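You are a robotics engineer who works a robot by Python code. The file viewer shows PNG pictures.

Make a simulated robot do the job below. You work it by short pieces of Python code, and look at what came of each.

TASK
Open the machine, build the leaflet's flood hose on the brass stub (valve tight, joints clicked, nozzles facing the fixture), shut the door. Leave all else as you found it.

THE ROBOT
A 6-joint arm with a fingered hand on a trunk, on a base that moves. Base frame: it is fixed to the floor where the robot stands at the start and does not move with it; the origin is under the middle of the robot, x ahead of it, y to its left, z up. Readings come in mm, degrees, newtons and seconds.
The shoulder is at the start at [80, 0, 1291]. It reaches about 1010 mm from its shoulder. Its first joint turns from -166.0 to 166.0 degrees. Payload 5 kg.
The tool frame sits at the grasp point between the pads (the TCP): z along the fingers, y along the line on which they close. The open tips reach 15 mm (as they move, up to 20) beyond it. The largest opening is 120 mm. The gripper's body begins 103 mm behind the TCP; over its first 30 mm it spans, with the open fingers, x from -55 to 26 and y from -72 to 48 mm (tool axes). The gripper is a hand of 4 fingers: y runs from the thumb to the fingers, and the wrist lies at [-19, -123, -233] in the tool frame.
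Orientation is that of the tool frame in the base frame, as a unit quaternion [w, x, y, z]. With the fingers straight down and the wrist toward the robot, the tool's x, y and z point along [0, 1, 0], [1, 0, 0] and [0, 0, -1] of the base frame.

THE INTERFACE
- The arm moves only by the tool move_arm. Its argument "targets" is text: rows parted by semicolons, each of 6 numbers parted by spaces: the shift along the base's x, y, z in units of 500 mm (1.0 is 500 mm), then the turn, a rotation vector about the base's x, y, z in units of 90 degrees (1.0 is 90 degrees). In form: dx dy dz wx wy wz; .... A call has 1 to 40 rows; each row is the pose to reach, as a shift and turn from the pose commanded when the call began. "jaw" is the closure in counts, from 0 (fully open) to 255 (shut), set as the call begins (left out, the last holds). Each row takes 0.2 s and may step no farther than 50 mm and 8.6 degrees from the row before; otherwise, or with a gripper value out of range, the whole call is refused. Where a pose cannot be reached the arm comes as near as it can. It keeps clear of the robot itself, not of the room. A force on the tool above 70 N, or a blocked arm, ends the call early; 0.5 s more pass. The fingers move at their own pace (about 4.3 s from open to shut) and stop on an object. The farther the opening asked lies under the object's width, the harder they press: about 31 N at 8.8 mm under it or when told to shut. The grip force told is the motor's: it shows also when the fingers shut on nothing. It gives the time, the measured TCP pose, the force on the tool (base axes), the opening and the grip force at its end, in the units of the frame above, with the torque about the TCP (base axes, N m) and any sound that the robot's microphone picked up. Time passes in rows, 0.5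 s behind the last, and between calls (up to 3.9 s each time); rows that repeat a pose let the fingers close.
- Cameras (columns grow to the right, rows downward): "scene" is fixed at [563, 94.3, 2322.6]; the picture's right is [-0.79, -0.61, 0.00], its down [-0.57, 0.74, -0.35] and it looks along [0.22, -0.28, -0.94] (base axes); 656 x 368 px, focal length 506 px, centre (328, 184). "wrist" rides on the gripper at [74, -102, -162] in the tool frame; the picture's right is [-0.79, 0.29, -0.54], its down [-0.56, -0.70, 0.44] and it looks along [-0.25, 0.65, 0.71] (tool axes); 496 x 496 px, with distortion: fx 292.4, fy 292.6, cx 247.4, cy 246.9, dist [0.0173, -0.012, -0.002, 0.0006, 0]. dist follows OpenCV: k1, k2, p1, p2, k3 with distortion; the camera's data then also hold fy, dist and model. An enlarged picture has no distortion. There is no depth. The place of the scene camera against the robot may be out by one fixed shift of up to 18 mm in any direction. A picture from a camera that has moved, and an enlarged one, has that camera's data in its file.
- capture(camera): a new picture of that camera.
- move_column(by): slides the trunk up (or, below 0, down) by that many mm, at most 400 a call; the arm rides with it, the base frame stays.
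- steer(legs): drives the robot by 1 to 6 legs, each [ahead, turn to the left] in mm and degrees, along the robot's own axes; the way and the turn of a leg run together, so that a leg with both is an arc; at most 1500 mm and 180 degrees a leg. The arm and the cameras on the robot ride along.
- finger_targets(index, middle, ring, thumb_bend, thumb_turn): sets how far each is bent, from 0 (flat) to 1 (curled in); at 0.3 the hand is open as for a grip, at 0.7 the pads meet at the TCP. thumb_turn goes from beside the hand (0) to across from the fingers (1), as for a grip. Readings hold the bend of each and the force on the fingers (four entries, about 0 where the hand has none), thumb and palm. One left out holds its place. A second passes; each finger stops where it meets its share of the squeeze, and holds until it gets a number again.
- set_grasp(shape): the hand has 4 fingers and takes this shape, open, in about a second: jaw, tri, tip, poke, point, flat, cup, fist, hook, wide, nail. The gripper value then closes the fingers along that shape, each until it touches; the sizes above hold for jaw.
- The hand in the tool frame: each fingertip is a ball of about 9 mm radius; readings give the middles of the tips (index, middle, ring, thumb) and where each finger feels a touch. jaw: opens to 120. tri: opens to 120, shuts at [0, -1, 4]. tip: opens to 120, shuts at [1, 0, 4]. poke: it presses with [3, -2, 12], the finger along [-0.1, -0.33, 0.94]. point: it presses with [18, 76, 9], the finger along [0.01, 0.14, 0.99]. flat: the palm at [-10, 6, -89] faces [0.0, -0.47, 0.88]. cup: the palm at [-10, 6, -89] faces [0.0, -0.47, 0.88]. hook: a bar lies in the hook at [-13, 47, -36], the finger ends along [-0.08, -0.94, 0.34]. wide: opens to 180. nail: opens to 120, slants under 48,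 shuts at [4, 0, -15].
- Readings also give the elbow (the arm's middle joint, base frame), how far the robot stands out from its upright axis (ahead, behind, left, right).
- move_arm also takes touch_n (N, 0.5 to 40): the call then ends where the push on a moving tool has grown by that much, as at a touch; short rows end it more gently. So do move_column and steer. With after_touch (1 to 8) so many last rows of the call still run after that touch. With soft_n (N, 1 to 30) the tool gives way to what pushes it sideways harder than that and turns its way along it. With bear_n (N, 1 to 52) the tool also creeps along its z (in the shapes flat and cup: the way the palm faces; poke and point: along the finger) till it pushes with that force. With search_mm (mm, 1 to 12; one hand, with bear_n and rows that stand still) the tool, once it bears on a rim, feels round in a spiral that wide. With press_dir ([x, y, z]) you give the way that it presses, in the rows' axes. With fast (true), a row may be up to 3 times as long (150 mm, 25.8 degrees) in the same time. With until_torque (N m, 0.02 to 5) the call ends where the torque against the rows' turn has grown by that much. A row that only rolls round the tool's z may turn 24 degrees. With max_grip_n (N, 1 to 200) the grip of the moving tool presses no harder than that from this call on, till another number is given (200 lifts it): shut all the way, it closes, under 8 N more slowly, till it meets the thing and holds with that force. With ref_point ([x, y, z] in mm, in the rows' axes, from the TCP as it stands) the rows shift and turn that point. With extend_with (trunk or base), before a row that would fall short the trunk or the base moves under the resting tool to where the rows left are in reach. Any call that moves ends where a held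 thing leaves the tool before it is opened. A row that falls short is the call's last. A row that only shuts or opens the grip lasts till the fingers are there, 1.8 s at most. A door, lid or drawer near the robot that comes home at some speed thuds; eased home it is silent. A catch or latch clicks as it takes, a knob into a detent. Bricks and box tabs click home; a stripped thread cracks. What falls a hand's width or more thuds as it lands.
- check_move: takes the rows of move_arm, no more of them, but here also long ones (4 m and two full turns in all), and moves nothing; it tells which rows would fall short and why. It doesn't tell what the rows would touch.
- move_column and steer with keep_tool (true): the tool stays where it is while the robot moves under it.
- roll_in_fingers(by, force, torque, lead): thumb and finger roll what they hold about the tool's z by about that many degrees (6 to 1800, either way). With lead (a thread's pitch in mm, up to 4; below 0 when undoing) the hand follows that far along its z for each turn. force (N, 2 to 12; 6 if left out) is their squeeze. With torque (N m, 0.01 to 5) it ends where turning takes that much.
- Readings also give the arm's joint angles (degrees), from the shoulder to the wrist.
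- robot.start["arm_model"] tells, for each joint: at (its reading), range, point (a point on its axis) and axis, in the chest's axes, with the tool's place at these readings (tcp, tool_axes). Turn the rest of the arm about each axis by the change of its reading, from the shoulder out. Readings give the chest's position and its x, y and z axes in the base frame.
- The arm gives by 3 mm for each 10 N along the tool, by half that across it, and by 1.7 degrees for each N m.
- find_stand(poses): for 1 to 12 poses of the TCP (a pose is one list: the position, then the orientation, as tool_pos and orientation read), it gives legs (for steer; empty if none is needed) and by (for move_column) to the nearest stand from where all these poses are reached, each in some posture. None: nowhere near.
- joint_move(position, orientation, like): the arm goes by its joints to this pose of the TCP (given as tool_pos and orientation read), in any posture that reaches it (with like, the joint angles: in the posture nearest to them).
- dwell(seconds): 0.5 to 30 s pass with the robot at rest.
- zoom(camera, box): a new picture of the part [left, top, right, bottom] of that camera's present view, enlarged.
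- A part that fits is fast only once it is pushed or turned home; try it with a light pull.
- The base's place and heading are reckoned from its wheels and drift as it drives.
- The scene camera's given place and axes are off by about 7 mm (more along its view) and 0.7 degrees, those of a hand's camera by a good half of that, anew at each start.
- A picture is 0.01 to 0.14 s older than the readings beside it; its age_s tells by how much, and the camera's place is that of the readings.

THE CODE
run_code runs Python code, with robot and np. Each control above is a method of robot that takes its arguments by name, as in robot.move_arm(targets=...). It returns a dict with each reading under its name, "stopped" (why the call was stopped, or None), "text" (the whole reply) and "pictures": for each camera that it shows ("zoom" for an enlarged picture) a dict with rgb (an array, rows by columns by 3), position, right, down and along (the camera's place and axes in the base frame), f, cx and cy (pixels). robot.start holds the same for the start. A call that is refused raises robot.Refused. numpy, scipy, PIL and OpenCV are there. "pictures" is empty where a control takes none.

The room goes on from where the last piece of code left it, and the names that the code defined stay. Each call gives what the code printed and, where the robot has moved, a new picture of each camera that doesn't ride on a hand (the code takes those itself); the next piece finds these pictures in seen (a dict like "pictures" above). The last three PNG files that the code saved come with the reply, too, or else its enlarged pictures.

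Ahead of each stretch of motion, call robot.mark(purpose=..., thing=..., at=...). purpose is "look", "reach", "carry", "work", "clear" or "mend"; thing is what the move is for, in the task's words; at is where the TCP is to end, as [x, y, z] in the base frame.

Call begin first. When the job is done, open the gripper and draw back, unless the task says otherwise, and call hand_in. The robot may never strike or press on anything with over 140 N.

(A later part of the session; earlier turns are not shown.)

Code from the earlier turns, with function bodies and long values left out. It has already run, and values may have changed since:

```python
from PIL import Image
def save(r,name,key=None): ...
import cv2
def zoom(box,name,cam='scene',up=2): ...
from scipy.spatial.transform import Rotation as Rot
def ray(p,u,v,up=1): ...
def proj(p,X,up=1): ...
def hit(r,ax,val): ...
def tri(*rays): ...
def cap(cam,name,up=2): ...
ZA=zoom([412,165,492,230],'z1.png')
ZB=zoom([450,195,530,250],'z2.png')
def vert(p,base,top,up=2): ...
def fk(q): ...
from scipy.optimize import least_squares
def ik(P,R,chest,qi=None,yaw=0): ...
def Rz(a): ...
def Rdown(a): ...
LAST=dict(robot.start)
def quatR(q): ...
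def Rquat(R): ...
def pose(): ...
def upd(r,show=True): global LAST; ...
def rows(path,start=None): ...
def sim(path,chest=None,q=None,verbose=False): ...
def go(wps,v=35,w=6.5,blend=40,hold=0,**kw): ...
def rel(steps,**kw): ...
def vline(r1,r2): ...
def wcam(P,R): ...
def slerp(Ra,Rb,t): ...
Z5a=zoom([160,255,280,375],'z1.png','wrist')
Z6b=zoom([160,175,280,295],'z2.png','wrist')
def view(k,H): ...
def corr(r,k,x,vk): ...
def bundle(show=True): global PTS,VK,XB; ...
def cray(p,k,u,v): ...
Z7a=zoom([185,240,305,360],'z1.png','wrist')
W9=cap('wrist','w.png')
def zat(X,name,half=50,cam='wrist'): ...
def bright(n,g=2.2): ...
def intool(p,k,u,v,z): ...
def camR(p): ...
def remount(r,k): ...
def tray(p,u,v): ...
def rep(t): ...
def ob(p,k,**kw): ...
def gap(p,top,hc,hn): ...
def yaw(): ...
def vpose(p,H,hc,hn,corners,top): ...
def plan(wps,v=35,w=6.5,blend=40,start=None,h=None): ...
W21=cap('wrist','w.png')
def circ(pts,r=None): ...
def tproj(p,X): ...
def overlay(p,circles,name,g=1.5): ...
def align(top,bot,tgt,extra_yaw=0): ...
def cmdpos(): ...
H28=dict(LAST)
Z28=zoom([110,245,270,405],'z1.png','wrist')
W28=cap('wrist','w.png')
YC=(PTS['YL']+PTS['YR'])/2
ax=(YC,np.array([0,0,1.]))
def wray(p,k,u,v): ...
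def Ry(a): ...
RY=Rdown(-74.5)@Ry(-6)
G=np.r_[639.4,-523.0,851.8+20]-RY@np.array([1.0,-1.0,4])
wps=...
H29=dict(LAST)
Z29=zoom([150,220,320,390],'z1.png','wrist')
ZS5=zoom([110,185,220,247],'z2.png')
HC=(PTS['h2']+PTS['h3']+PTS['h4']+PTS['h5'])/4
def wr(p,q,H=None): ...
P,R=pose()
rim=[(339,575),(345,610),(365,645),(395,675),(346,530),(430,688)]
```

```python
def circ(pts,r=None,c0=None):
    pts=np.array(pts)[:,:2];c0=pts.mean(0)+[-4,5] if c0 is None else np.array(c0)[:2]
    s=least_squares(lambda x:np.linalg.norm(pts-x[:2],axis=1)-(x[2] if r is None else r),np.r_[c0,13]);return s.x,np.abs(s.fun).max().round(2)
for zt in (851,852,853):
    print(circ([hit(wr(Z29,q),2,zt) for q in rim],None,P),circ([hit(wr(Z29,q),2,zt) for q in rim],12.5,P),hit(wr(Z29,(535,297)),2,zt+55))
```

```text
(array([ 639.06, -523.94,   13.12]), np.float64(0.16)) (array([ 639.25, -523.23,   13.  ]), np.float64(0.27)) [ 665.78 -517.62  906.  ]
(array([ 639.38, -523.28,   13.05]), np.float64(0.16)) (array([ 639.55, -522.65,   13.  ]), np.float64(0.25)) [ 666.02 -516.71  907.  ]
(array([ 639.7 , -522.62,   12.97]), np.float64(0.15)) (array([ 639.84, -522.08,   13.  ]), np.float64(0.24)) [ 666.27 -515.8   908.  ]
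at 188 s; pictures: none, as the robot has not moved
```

```python
robot.mark(purpose='reach',thing='Y piece',at=[639,-524,875])
rel([(-0.2,0.6,-2)],jaw=180)
Z30=zoom([150,220,320,390],'z1.png','wrist');bright('z1.png',1.6);H30=dict(LAST)
rel([(0,0,0)],jaw=255,max_grip_n=15)
Z31=zoom([150,220,320,390],'z2.png','wrist');bright('z2.png',1.6);H31=dict(LAST)
```

```text
t: 189.1 | tool_pos: [637.8, -523.9, 874.8] | orientation: [0.005, 0.989, 0.138, -0.049] | ft_force: [-0.1, 0.6, -0.5] | ft_torque: [0.0, 0.01, -0.02] | grip_width: 45.7 | gripper_force: 0.2 | bend: [0.55, 0.93, 0.95, 0.56, 1.0] | finger forces: [0.0, 0.0, 0.1, 0.0, 0.0, 0.0] | fingertips: [[0.5, 30.4, 4.8], [-11.1, -4.1, -54.5], [-32.8, -7.7, -64.9], [-0.3, -30.7, 3.0]] | joint angles: [56.4, 15.5, 0.0, 71.4, -18.5, -53.9, 22.3] | elbow: [423.3, -124.5, 1161.2] | joints allow a turn about the tool's z of: [70.0, -90.0] | robot x, y, heading: [260.8, 0.6, -0.2] | chest position: [262.3, -1.2, 1547.8]
t: 191.0 | tool_pos: [638.1, -524.0, 874.9] | orientation: [0.005, 0.989, 0.138, -0.049] | ft_force: [-0.2, 0.5, 2.0] | mean force: [-0.01, -0.04, 0.26] | ft_torque: [-0.02, -0.01, -0.02] | grip_width: 20.5 | gripper_force: 14.8 | bend: [0.64, 0.97, 0.99, 0.63, 1.0] | finger forces: [12.1, 0.1, 0.1, 0.1, 12.3, 0.0] | fingertips: [[1.6, 17.8, 4.7], [-11.0, -3.8, -63.7], [-33.4, -7.8, -72.7], [0.1, -20.0, 3.2]] | touch: [[1.0, 11.8, 5.4], -, -, [2.4, -13.2, 5.1]] | joint angles: [56.4, 15.5, 0.0, 71.5, -18.5, -53.9, 22.3] | elbow: [423.3, -124.5, 1161.2] | joints allow a turn about the tool's z of: [70.0, -90.0] | robot x, y, heading: [260.8, 0.6, -0.2] | chest position: [262.2, -1.1, 1547.9]
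at 191 s; pictures: scene, z1.png, z2.png
```

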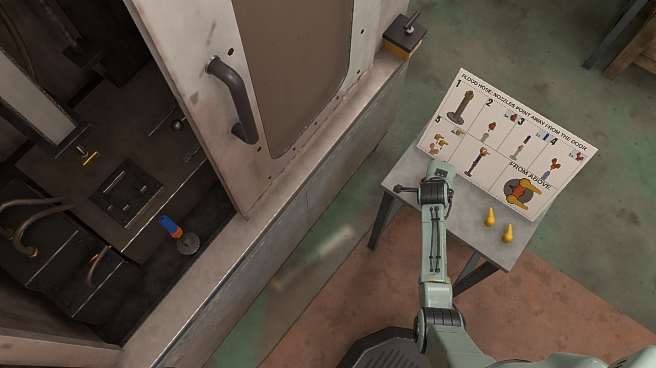

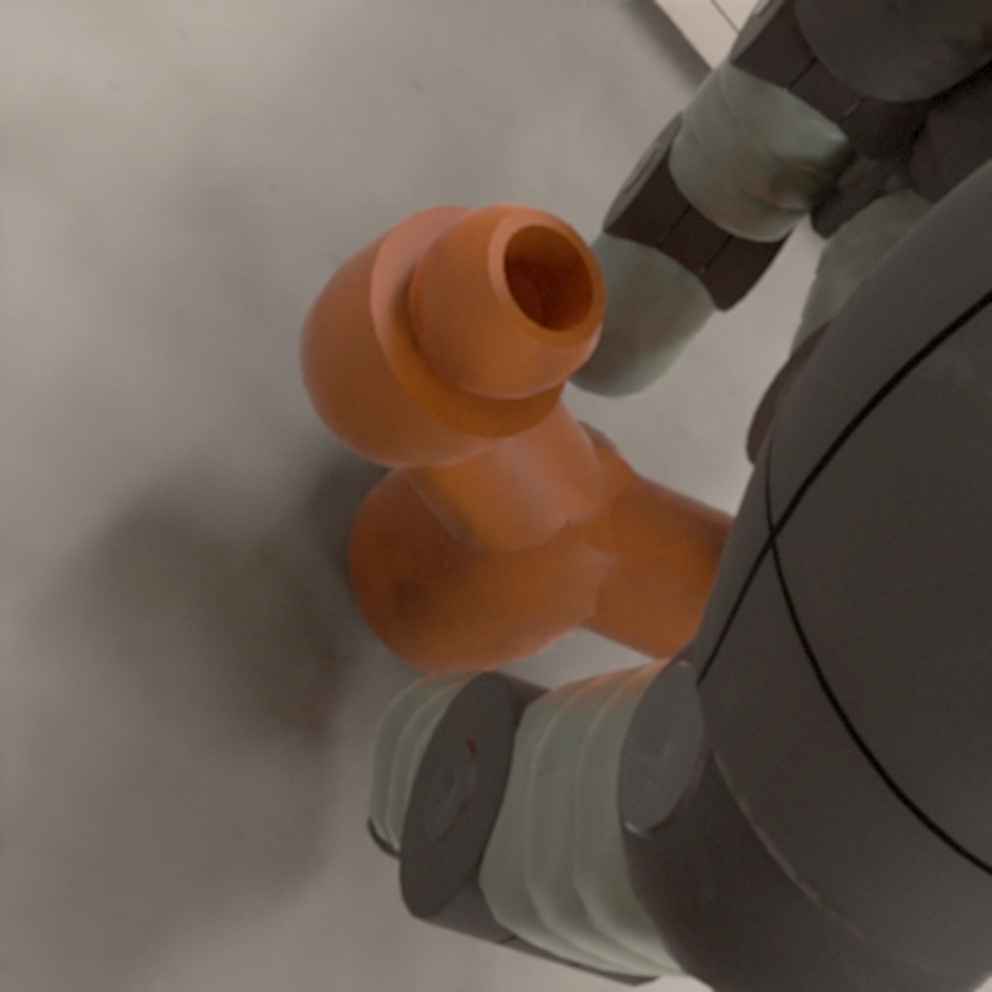

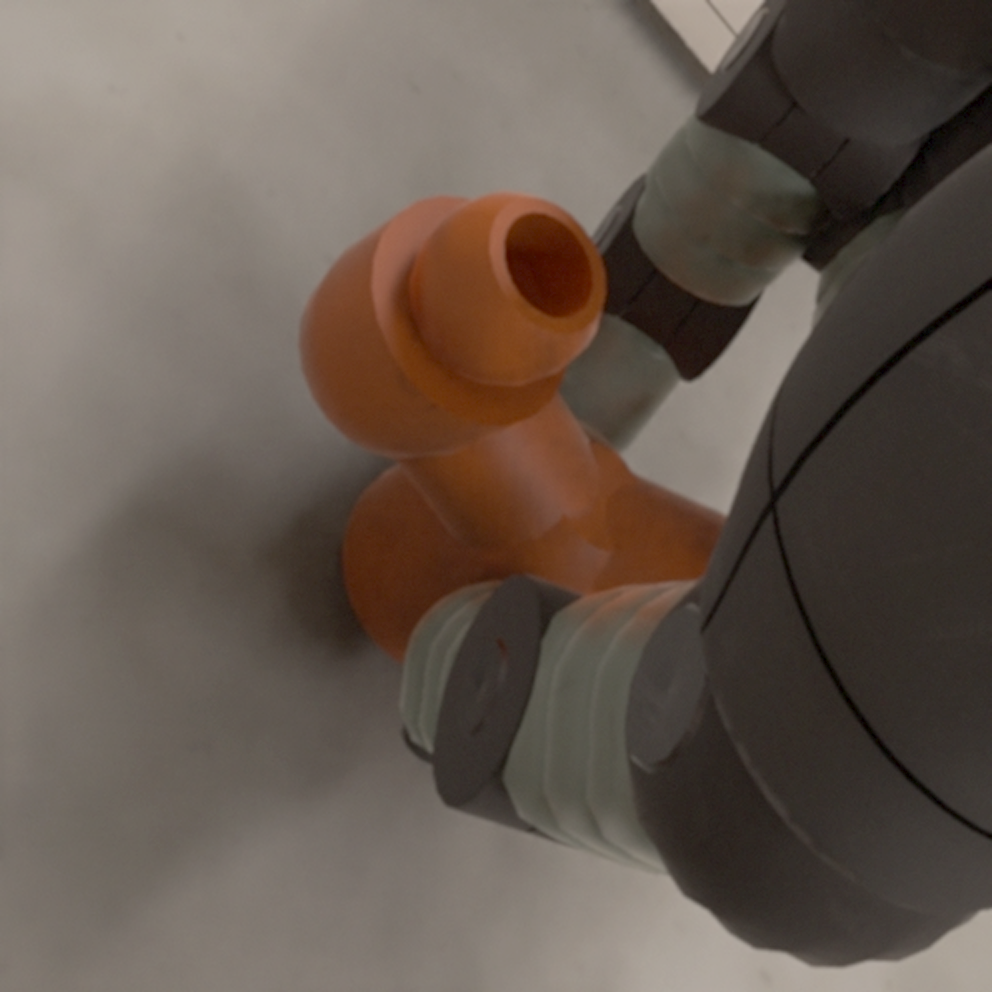

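```python
robot.mark(purpose='carry',thing='Y piece',at=[1108,60,1127])
P,R=pose();RY2=Rz(74.7)@RY
wps=[((P[0],P[1]+3,940),RY,25),((810,-90,1160),Rz(-25)@RY2),((950,50,1190),RY2),((1090,60,1182),RY2),((1108,60,1156),RY2,20)]
sim(plan(wps,v=40))
go(wps,v=40,max_grip_n=200,jaw=255)
H32=dict(LAST);view(32,H32)
Z32=zoom([150,220,320,390],'z1.png','wrist');bright('z1.png',1.5)
Z32s=zoom([100,180,210,242],'z2.png')
```

```text
n 28 maxerr 0.0 qmin [  -6.    3.    0.   68.  -18. -106.    1.] qmax [ 57.  46.   0. 130.  -8. -55.  21.]
t: 197.2 | tool_pos: [1107.4, 61.7, 1156.7] | orientation: [0.039, 0.705, 0.707, -0.04] | ft_force: [1.0, 0.0, 0.4] | ft_torque: [-0.01, 0.01, 0.0] | grip_width: 17.5 | gripper_force: 31.1 | bend: [0.64, 1.0, 1.0, 0.63, 1.0] | finger forces: [27.1, 0.1, 0.0, 0.0, 27.2, 0.1] | fingertips: [[1.4, 17.4, 5.0], [-11.1, -2.2, -69.0], [-33.6, -4.9, -76.6], [1.2, -17.5, 3.6]] | touch: [[1.3, 12.9, 6.3], -, -, [1.9, -12.0, 3.9]] | joint angles: [-6.4, 45.8, 0.0, 67.5, -9.0, -77.0, 3.2] | elbow: [658.0, 34.1, 1288.7] | joints allow a turn about the tool's z of: [60.0, -60.0] | robot x, y, heading: [260.8, 0.6, -0.2] | chest position: [262.4, -0.9, 1547.8]
at 197 s; pictures: scene, z1.png, z2.png
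```

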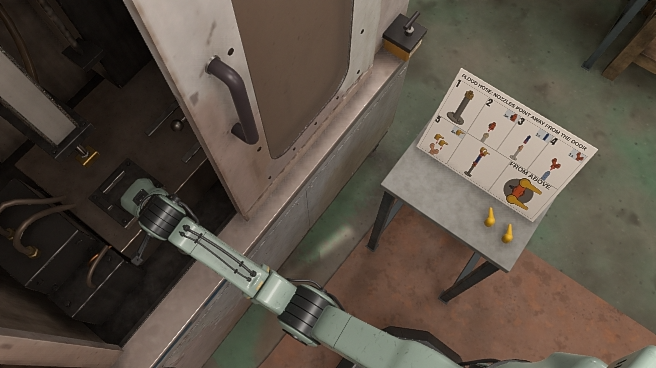

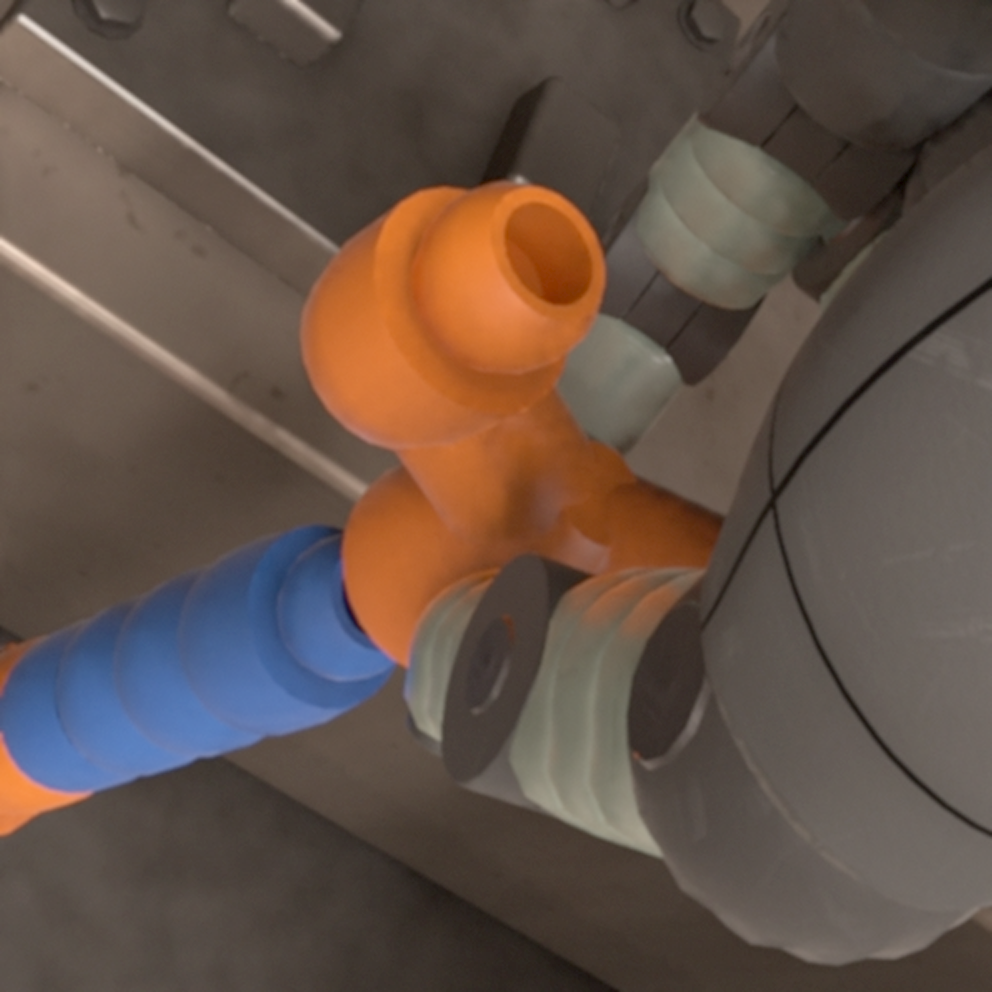

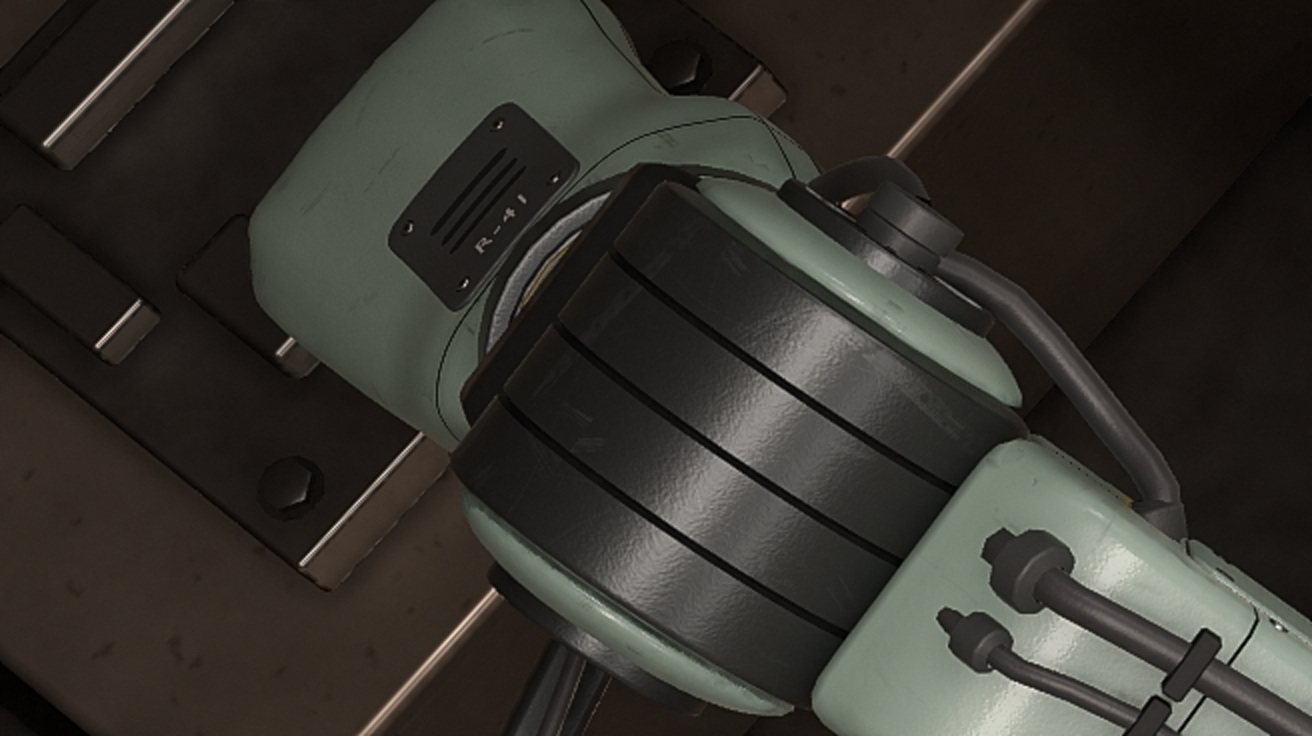

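```python
P30,R30=np.array(H30['tool_pos']),quatR(H30['orientation'])
rim30=[(349,560),(355,595),(375,630),(405,660),(356,517)]
c30,e=circ([hit(wr(Z30,q,H30),2,852) for q in rim30],12.6,P30);B30=np.r_[c30[:2],852];L30=hit(wr(Z30,(549,277),H30),2,907);print(B30,L30,L30-B30,e)
P,R=pose();Tm=lambda X:P+R@(R30.T@(X-P30));Rm=R@R30.T
rim32=[(342,560),(348,600),(362,630),(388,657),(350,520)]
pin=P+R@np.array([1.5,0.3,5]);B0=Tm(B30);L0=Tm(L30);n0=Rm@[0,0,1.]
def model(x):
    r=Rot.from_rotvec(x[3:],degrees=True);return pin+x[:3]+r.apply(B0-pin),pin+x[:3]+r.apply(L0-pin),r.apply(n0)
def f(x):
    B,L,n=model(x);o,d=wr(Z32,(548,253));res=list(np.cross(L-o,d)/0.15)
    for q in rim32:
        o,d=wr(Z32,q);X=o+d*((B-o)@n)/(d@n);res.append((np.linalg.norm(X-B)-12.6)/0.25)
    res+=list(np.cross(pin-B,n)/0.8)+list(x/np.array([1.5,1.5,.6,2,3,2]));return res
s=least_squares(f,np.zeros(6));B,L,n=model(s.x);print(s.x,B,L,n,np.degrees(np.arccos(n[2])))
sh_pts=[(252,590),(262,640),(290,685),(330,706),(365,698),(270,548),(310,526)]
ch,e=circ([hit(wr(Z32,q),2,1115.2-12.8) for q in sh_pts],None,P);print('hose shoulder',ch,e)
arm=L-B-n*((L-B)@n);print('arm az',np.degrees(np.arctan2(arm[1],arm[0])))
```

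```text
[ 639.02 -522.67  852.  ] [ 665.37 -516.3   907.  ] [26.35  6.37 55.  ] 0.16
[-0.07  0.4  -0.61 -0.34  4.28 -0.71] [1105.21   63.23 1133.4 ] [1110.52   91.33 1187.64] [0.07 0.02 1.  ] 4.309959143287503
hose shoulder [1109.62   59.4    12.26] 0.44
arm az 87.24428808694492
at 197 s; pictures: none, as the robot has not moved
```

```python
Z32b=zoom([110,280,230,400],'z1.png','wrist');bright('z1.png',1.5)
Z32c=zoom([170,275,253,358],'z2.png','wrist');bright('z2.png',1.5)
```

```text
at 197 s; pictures: z1.png, z2.png
```

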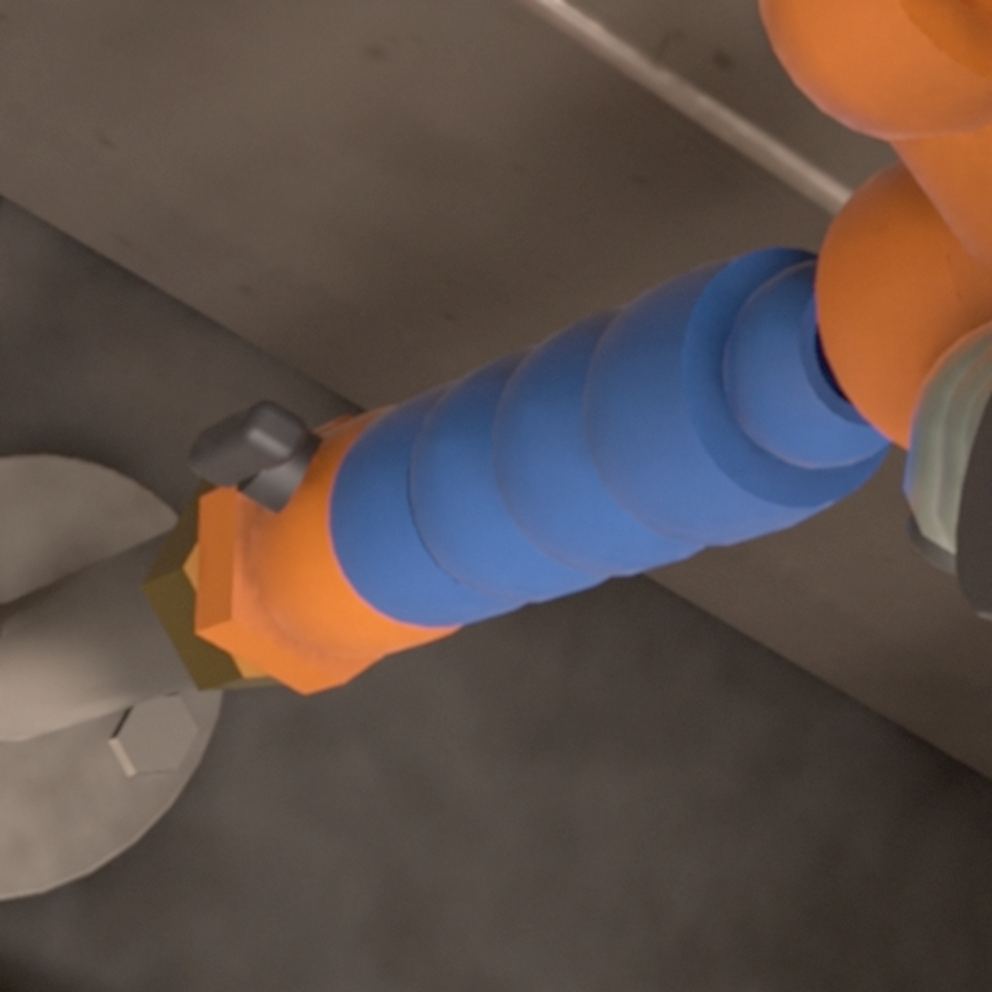

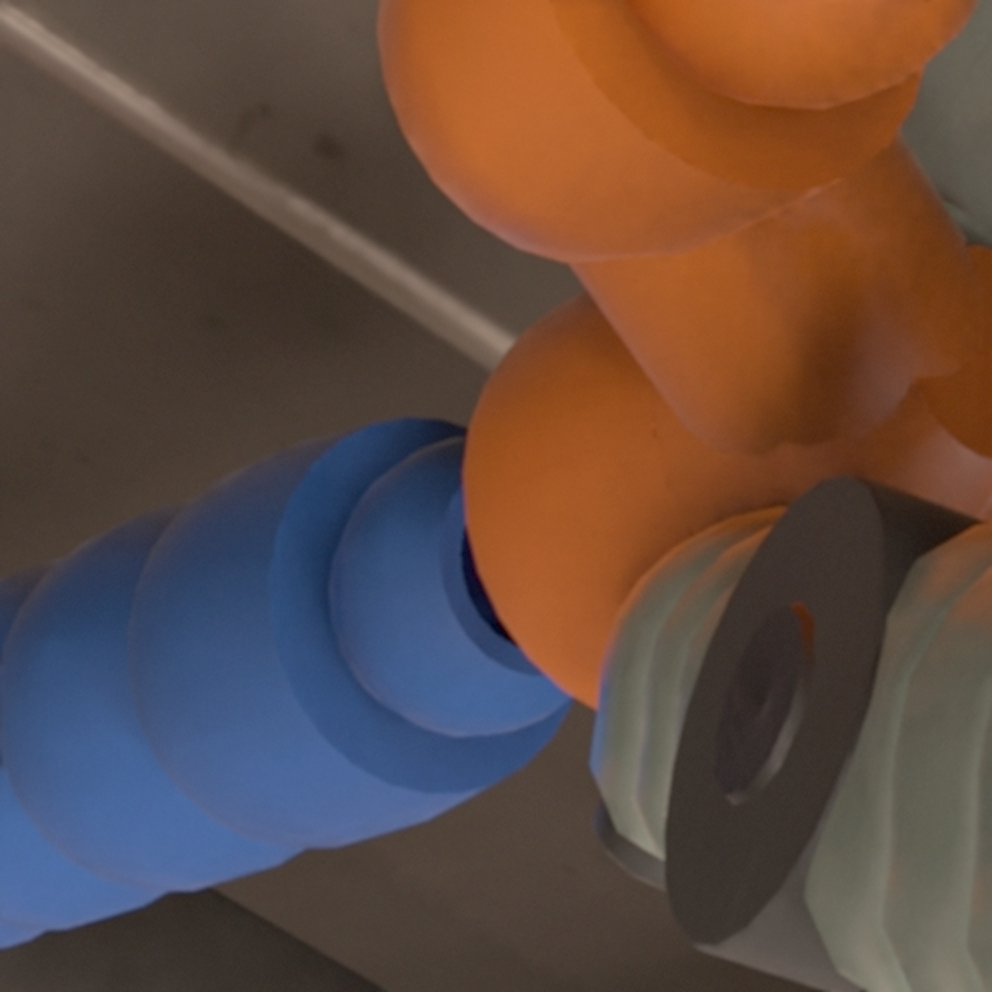

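```python
shp=[(270,600),(290,680),(340,752),(400,786),(470,790),(540,752),(568,705),(285,515),(330,445),(410,417)]
rimc=[(462,480),(470,545),(492,605),(530,660),(585,705),(472,415)]
for dz in (-1,0,1,2,3):
    hx=(hit(wr(Z32b,(243,677)),2,HC[2]+dz)-(PTS['h1']-HC)+hit(wr(Z32b,(182,568)),2,HC[2]+dz)-(PTS['h2']-HC))/2
    print(dz,hx[:2],circ([hit(wr(Z32c,q),2,1103+dz) for q in shp],None,P))
print(circ([hit(wr(Z32c,q),2,B[2]+0.5) for q in rimc],12.6,P),circ([hit(wr(Z32c,q),2,B[2]+0.5) for q in rimc],None,P))
for dz in (0,1,2):
    print(hit(wr(Z28,(295,753),H28),2,HC[2]+dz)-(PTS['h1']-HC),hit(wr(Z28,(711,446),H28),2,1115.5+dz))
```

```text
-1 [1107.96   61.04] (array([1109.09,   59.63,   12.35]), np.float64(0.17))
0 [1107.69   61.3 ] (array([1108.6 ,   60.07,   12.29]), np.float64(0.17))
1 [1107.41   61.55] (array([1108.1 ,   60.51,   12.23]), np.float64(0.17))
2 [1107.14   61.81] (array([1107.61,   60.95,   12.17]), np.float64(0.17))
3 [1106.87   62.07] (array([1107.12,   61.4 ,   12.1 ]), np.float64(0.17))
(array([1105.73,   63.66,   13.  ]), np.float64(0.05)) (array([1105.9 ,   63.53,   12.79]), np.float64(0.03))
[1107.78   60.74  987.08] [1108.51   60.56 1115.5 ]
[1107.51   60.97  988.08] [1107.96   60.93 1116.5 ]
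[1107.23   61.19  989.08] [1107.41   61.31 1117.5 ]
at 197 s; pictures: none, as the robot has not moved
```

```python
def alignw(B,n,tgt,extra_yaw=0):
    P,R=pose();n=np.array(n)/np.linalg.norm(n)
    rot=Rot.from_euler('z',extra_yaw,degrees=True)*Rot.from_rotvec(np.cross(n,[0,0,1]))
    sh=np.r_[tgt,B[2]]-(P+rot.apply(np.array(B)-P));return sh,rot.as_rotvec(degrees=True)
sh,rv=alignw((1105.6,63.5,1133.4),(0.066,0.012,1),(1107.8,60.9),1.5);print(sh,rv)
robot.mark(purpose='carry',thing='Y piece',at=[1108,59,1129])
rel([(sh[0]*f,sh[1]*f,-z,*(rv*f)) for f,z in [(.5,3),(1,7),(1,10),(1,13),(1,15),(1,17)]+[(1,z) for z in np.arange(18.5,32,1.5)]],touch_n=3)
H33=dict(LAST)
Z33=zoom([150,220,320,390],'z1.png','wrist');bright('z1.png',1.5)
```

```text
[ 0.72 -2.87  0.04] [ 0.74 -3.76  1.5 ]
t: 200.7 | tool_pos: [1107.3, 57.8, 1128.4] | orientation: [0.056, 0.698, 0.714, -0.013] | ft_force: [-2.0, 1.2, -0.4] | ft_torque: [0.0, 0.15, 0.06] | grip_width: 17.1 | gripper_force: 31.3 | bend: [0.64, 1.0, 1.0, 0.63, 1.0] | finger forces: [26.2, 0.1, 0.0, 0.1, 29.6, 0.0] | fingertips: [[1.4, 17.4, 5.0], [-11.1, -2.2, -69.0], [-33.6, -4.9, -76.6], [1.2, -17.5, 3.6]] | touch: [[1.4, 12.7, 5.2], -, -, [2.3, -12.0, 4.8]] | joint angles: [-5.6, 41.9, 0.0, 68.8, -7.4, -70.6, 2.0] | elbow: [643.2, 28.2, 1267.9] | joints allow a turn about the tool's z of: [70.0, -60.0] | robot x, y, heading: [260.7, 0.6, -0.2] | chest position: [262.0, -0.7, 1547.8] | heard: snap | stopped in row 15: the force on the tool changed by as much as was asked; the commanded pose now lies on the row's line, as far along as the tool got
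at 201 s; pictures: scene, z1.png
```

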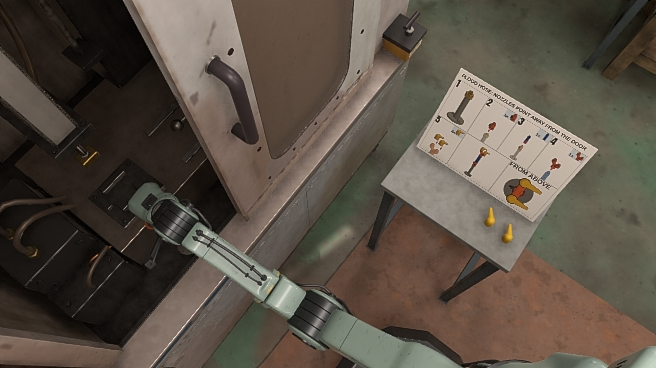

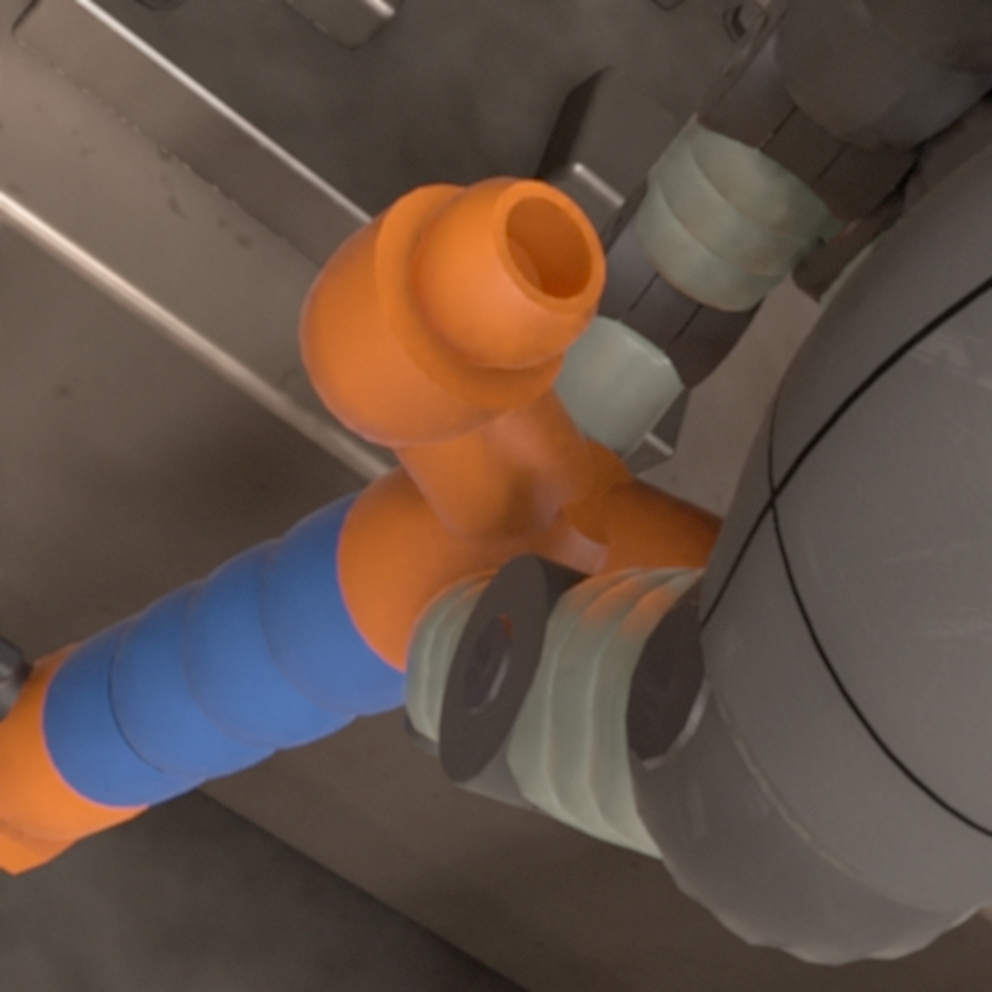

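```python
robot.mark(purpose='work',thing='Y piece',at=[1107,58,1127])
rel([(0,0,0)]*5,bear_n=22,press_dir=[0,0,-1])
Z34=zoom([150,220,320,390],'z1.png','wrist');bright('z1.png',1.5)
C=cmdpos();P,R=pose();dz=P[2]-C[2]+4.5;print(dz)
rel([(0,0,dz*f) for f in (.4,.7,.9,1)])
Z35=zoom([150,220,320,390],'z2.png','wrist');bright('z2.png',1.5);H35=dict(LAST)
```

```text
t: 201.9 | tool_pos: [1107.9, 59.0, 1127.9] | orientation: [0.059, 0.697, 0.715, -0.008] | ft_force: [-7.3, 1.5, 20.4] | mean force: [-6.13, 1.77, 13.25] | ft_torque: [0.02, 0.28, -0.01] | grip_width: 17.4 | gripper_force: 30.8 | bend: [0.64, 1.0, 1.0, 0.63, 1.0] | finger forces: [28.7, 0.1, 0.0, 0.0, 38.3, 0.0] | fingertips: [[1.4, 17.4, 5.0], [-11.1, -2.2, -69.0], [-33.6, -4.9, -76.6], [0.3, -17.7, 3.5]] | touch: [[1.0, 11.7, 5.1], -, -, [1.2, -13.1, 4.9]] | joint angles: [-5.7, 42.0, 0.0, 67.7, -7.5, -69.1, 2.3] | elbow: [643.2, 28.2, 1267.9] | joints allow a turn about the tool's z of: [70.0, -60.0] | robot x, y, heading: [260.7, 0.6, -0.2] | chest position: [256.7, -2.3, 1548.0]
19.327482862422812
t: 202.9 | tool_pos: [1107.2, 59.0, 1129.7] | orientation: [0.055, 0.697, 0.715, -0.014] | ft_force: [-3.2, 2.1, -3.7] | ft_torque: [-0.01, 0.18, 0.05] | grip_width: 17.1 | gripper_force: 30.6 | bend: [0.64, 1.0, 1.0, 0.63, 1.0] | finger forces: [25.3, 0.0, 0.0, 0.0, 30.0, 0.0] | fingertips: [[1.4, 17.4, 5.0], [-11.1, -2.2, -69.0], [-33.6, -4.9, -76.6], [0.6, -17.4, 2.9]] | touch: [[1.6, 12.2, 4.6], -, -, [1.0, -12.2, 5.0]] | joint angles: [-5.6, 42.0, 0.0, 68.7, -7.3, -70.8, 2.0] | elbow: [641.8, 26.1, 1271.2] | joints allow a turn about the tool's z of: [70.0, -60.0] | robot x, y, heading: [260.8, 0.6, -0.2] | chest position: [262.7, -1.5, 1548.2]
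at 203 s; pictures: scene, z1.png, z2.png
```

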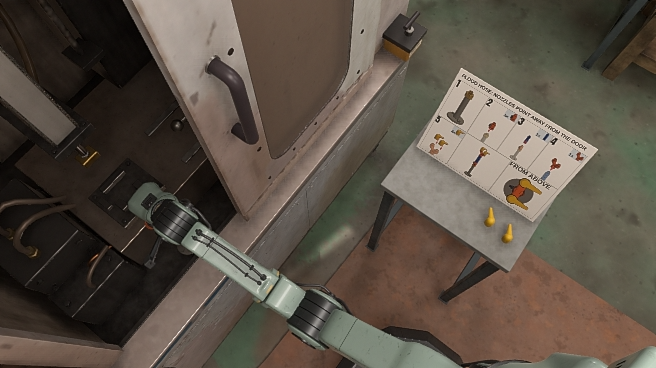

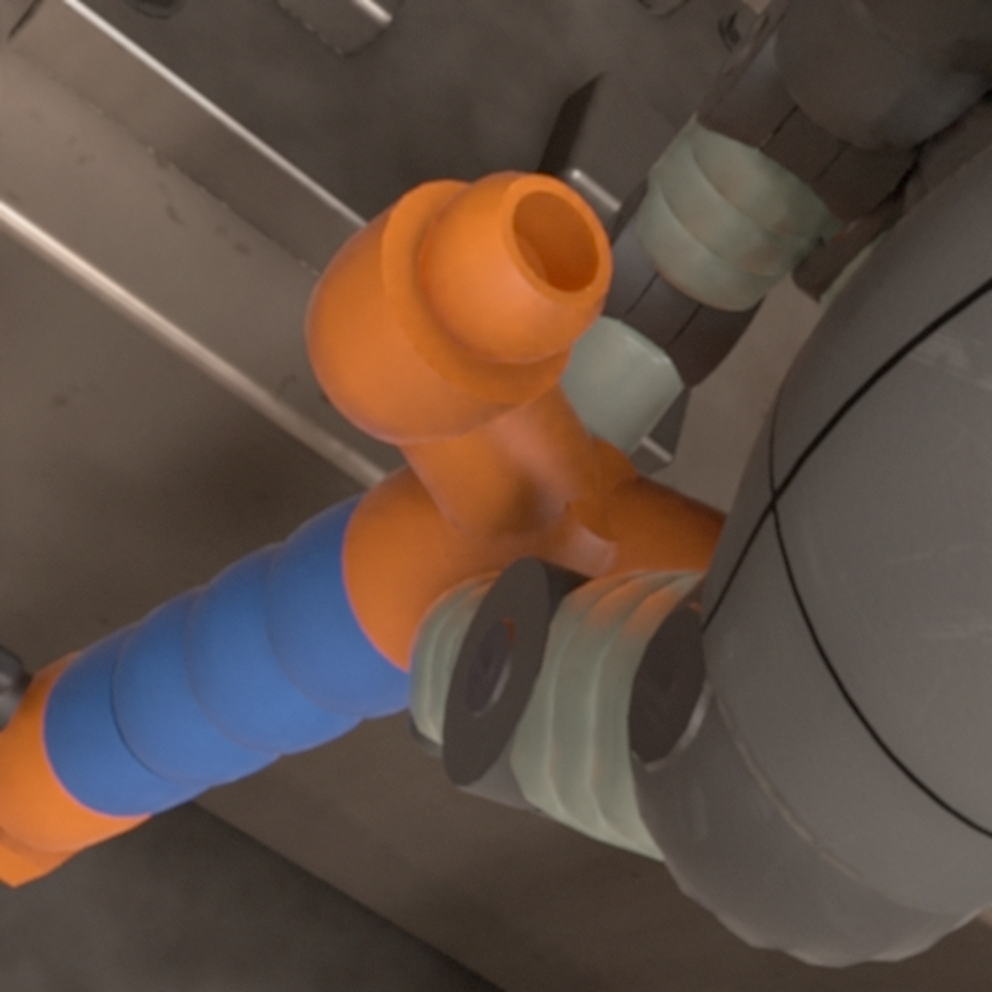

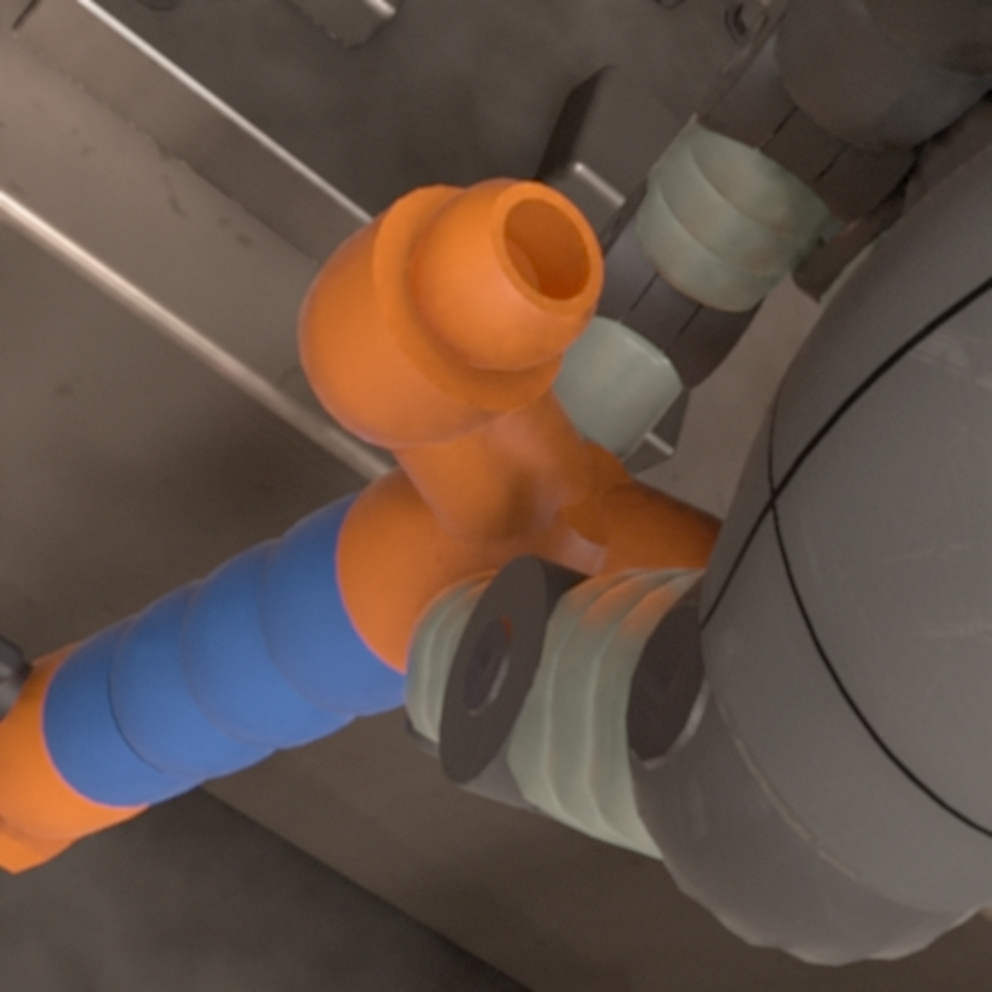

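```python
robot.mark(purpose='clear',thing='Y piece',at=[1107,60,1192])
rel([(-1,0.5,-3)]*5,jaw=150)
P,R=pose()
go([((P[0],P[1],1165),R),((P[0],P[1],1192),Rdown(0))],v=22,blend=20)
H36=dict(LAST);view(36,H36)
Z36=zoom([120,230,290,400],'z1.png','wrist');bright('z1.png',1.5)
bundle(False)
r1=[(222,810),(232,850),(262,882),(310,897),(228,770)];r2=[(557,635),(565,672),(595,704),(640,717),(565,600)]
for r_,c0,t,sc in ((r1,(440,-544),'t1',[(578,372),(586,400),(608,421),(640,429)]),(r2,(373,-531),'t2',[(808,592),(817,620),(840,641),(872,649)])):
    a=circ([hit(wray(Z6b,6,*q),2,852) for q in r_],12.8,c0);b=circ([hit(cray(ZB,'S',*q),2,852) for q in sc],13.2,c0)
    d=PTS[t][:2]-a[0][:2];print(a,b,PTS[t],np.degrees(np.arctan2(d[1],d[0])),np.linalg.norm(d))
N1=circ([hit(wray(Z6b,6,*q),2,852) for q in r1],12.8,(440,-544))[0][:2];N2=circ([hit(wray(Z6b,6,*q),2,852) for q in r2],12.8,(373,-531))[0][:2]
ax=(np.r_[N1,0],np.array([0,0,1.]))
print('dome centre',tri(ax,wray(Z6b,6,375,745)),'seam',[np.linalg.norm(hit(wray(Z6b,6,330,808),2,z)[:2]-N1).round(1) for z in (866,868,870,872,874)])
```

```text
t: 204.4 | tool_pos: [1109.5, 57.5, 1129.3] | orientation: [0.058, 0.697, 0.714, -0.011] | ft_force: [-0.7, 0.8, -0.6] | mean force: [-0.19, -0.14, 0.34] | ft_torque: [0.03, 0.01, 0.0] | grip_width: 49.6 | gripper_force: 0.2 | bend: [0.53, 0.94, 0.96, 0.53, 1.0] | finger forces: [0.1, 0.0, 0.1, 0.0, 0.0, 0.1] | fingertips: [[0.5, 34.2, 5.1], [-11.4, -4.4, -56.9], [-32.2, -8.0, -66.5], [0.0, -35.5, 2.8]] | joint angles: [-5.6, 41.7, 0.0, 69.0, -7.5, -70.3, 2.1] | elbow: [638.2, 25.0, 1264.7] | joints allow a turn about the tool's z of: [70.0, -60.0] | robot x, y, heading: [260.8, 0.6, -0.2] | chest position: [262.8, -1.9, 1548.4] | heard: pop
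t: 205.8 | tool_pos: [1109.0, 56.9, 1190.7] | orientation: [0.001, 0.707, 0.707, -0.001] | ft_force: [0.5, -0.2, -0.2] | ft_torque: [-0.01, -0.03, 0.04] | grip_width: 51.3 | gripper_force: 0.1 | bend: [0.53, 0.93, 0.95, 0.52, 1.0] | finger forces: [0.0, 0.0, 0.0, 0.2, 0.0, 0.1] | fingertips: [[0.5, 34.2, 5.1], [-10.7, -4.9, -55.1], [-32.8, -8.3, -65.2], [0.0, -35.5, 2.8]] | joint angles: [-3.8, 47.3, 0.0, 70.5, -2.2, -80.8, 3.0] | elbow: [665.8, 17.9, 1298.4] | joints allow a turn about the tool's z of: [70.0, -60.0] | robot x, y, heading: [260.8, 0.6, -0.2] | chest position: [261.8, -2.2, 1548.4]
(array([ 440.51, -543.29,   13.  ]), np.float64(0.33)) (array([ 439.58, -543.43,   13.  ]), np.float64(0.24)) [ 459.98 -580.45  868.61] -62.34398166589886 41.948271060621025
(array([ 373.26, -531.74,   13.  ]), np.float64(0.58)) (array([ 372.23, -531.56,   13.  ]), np.float64(0.21)) [ 387.69 -571.01  868.61] -69.82753094160216 41.84029193395511
dome centre (array([ 440.49, -543.51,  875.42]), [0.22, 0.22]) seam [np.float64(6.0), np.float64(7.3), np.float64(8.6), np.float64(10.0), np.float64(11.4)]
at 206 s; pictures: scene, z1.png
```

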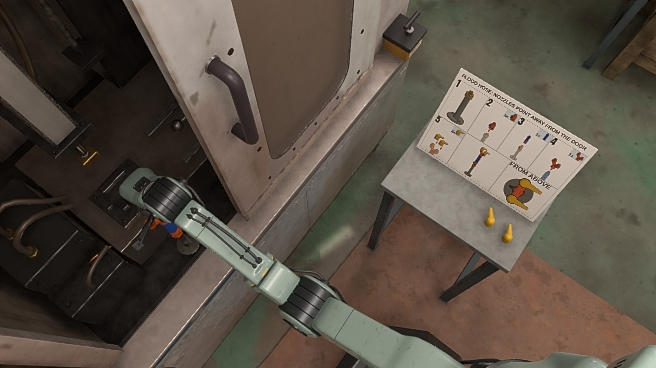

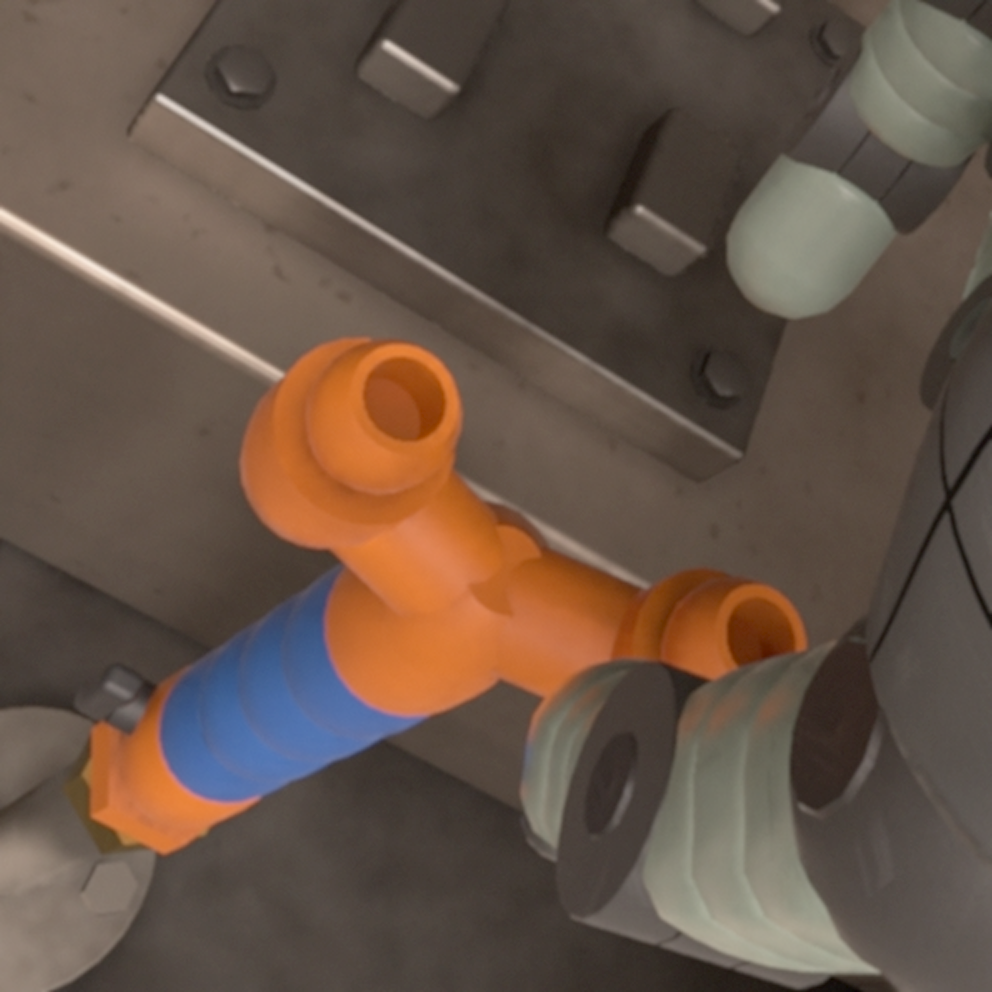

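```python
Z36b=zoom([125,300,215,390],'z1.png','wrist');bright('z1.png',1.5)
Z36s=zoom([110,185,220,247],'z2.png');bright('z2.png',1.3)
HC=(PTS['h2']+PTS['h3']+PTS['h4']+PTS['h5'])/4
for z in (1158,1160,1162): 
    a,b=hit(wr(Z36,(405,398)),2,z),hit(wr(Z36,(761,637)),2,z);print(a,b,(a+b)/2,np.linalg.norm(a-b))
```

```text
[1111.64   87.61 1158.  ] [1108.89   30.82 1158.  ] [1110.26   59.22 1158.  ] 56.85348229948167
[1110.57   88.04 1160.  ] [1107.85   31.85 1160.  ] [1109.21   59.94 1160.  ] 56.253687832364164
[1109.51   88.47 1162.  ] [1106.81   32.88 1162.  ] [1108.16   60.67 1162.  ] 55.65389336524669
at 206 s; pictures: z1.png, z2.png
```

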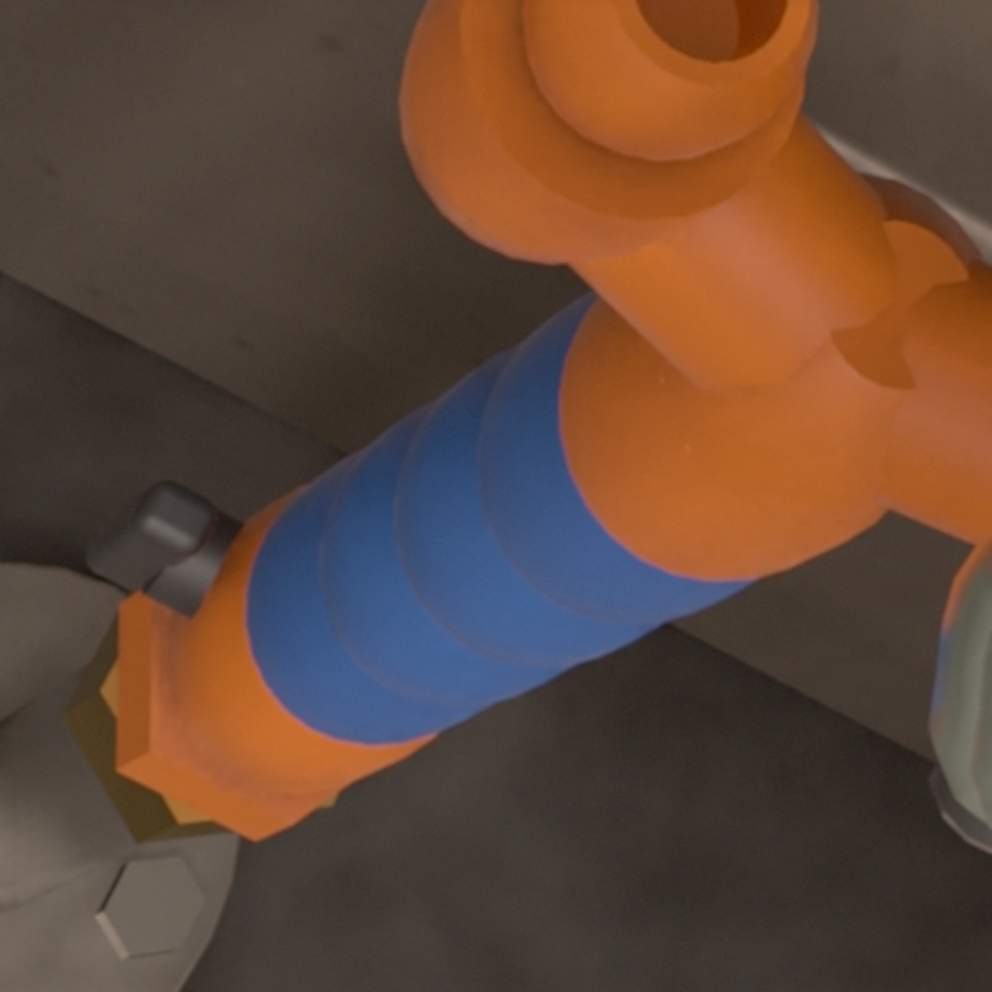

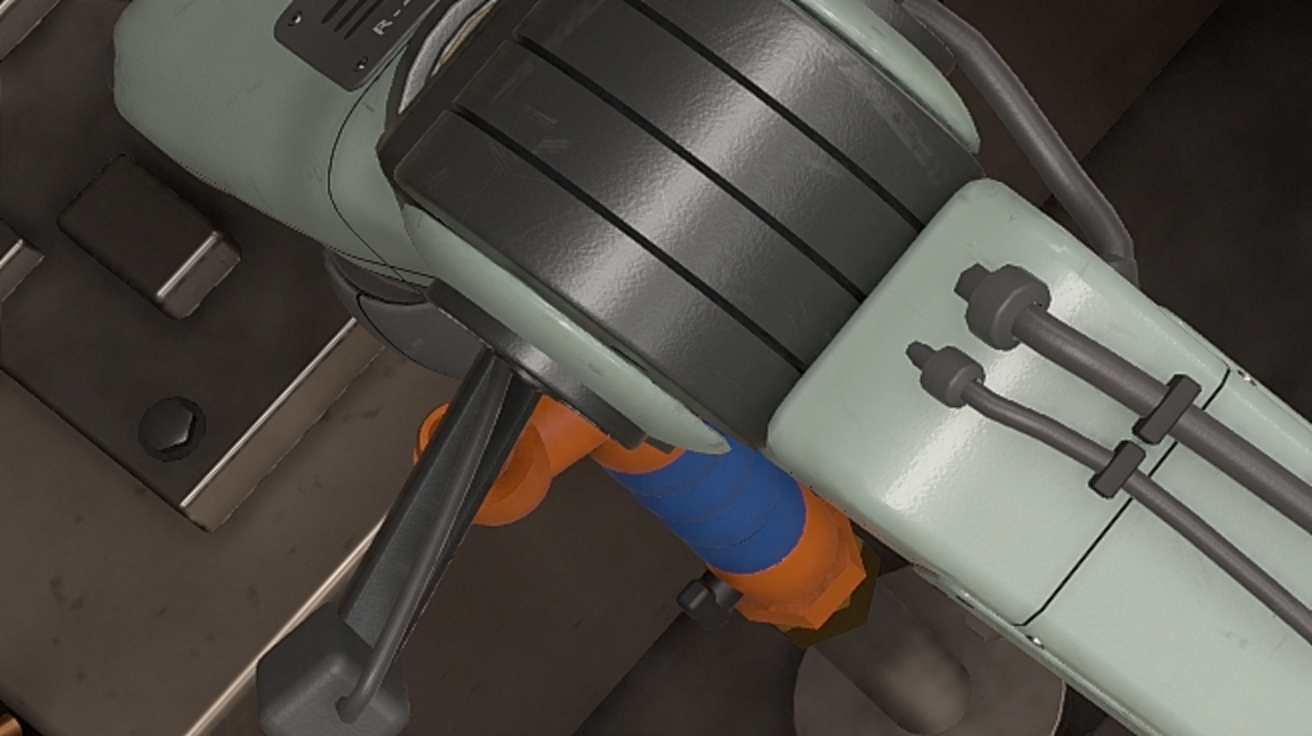

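```python
def crop(p,box,k=6): 
    im=np.asarray(p['rgb']).astype(np.uint8)[box[1]//2:box[3]//2,box[0]//2:box[2]//2];return cv2.resize(im,None,fx=k,fy=k,interpolation=cv2.INTER_CUBIC)
bx=(640,440,880,660)
Image.fromarray(np.hstack([crop(ZS5,bx),crop(Z36s,bx)])).save('z1.png');bright('z1.png',1.5)
from scipy.ndimage import map_coordinates
def edge(p,a,b):
    im=np.asarray(p['rgb']).astype(float);s=(im[...,0]-im[...,2])/(im.sum(2)+1);t=np.linspace(0,1,400);a=np.array(a,float);b=np.array(b,float)
    out=[]
    nrm=np.array([-(b-a)[1],(b-a)[0]]);nrm/=np.linalg.norm(nrm)
    for o in np.linspace(-12,12,9):
        q=(a+o*nrm+np.outer(t,b-a)+.5)/2-.5;v=map_coordinates(s,[q[:,1],q[:,0]],order=1);i=np.where(np.sign(v[1:]-.15)!=np.sign(v[:-1]-.15))[0][0];out.append(t[i]*np.linalg.norm(b-a))
    return np.mean(out)
e0,e1=edge(ZS5,(770,535),(810,570)),edge(Z36s,(770,535),(810,570))
pxmm=np.linalg.norm(proj(ZS5,[1107,61,1025],2)-proj(ZS5,[1107,61,1026],2));print(e0,e1,pxmm,(e0-e1)/pxmm)
```

```text
28.83253138848106 25.413478641695058 1.7557001301287667 1.9474013176357403
at 206 s; pictures: z1.png
```

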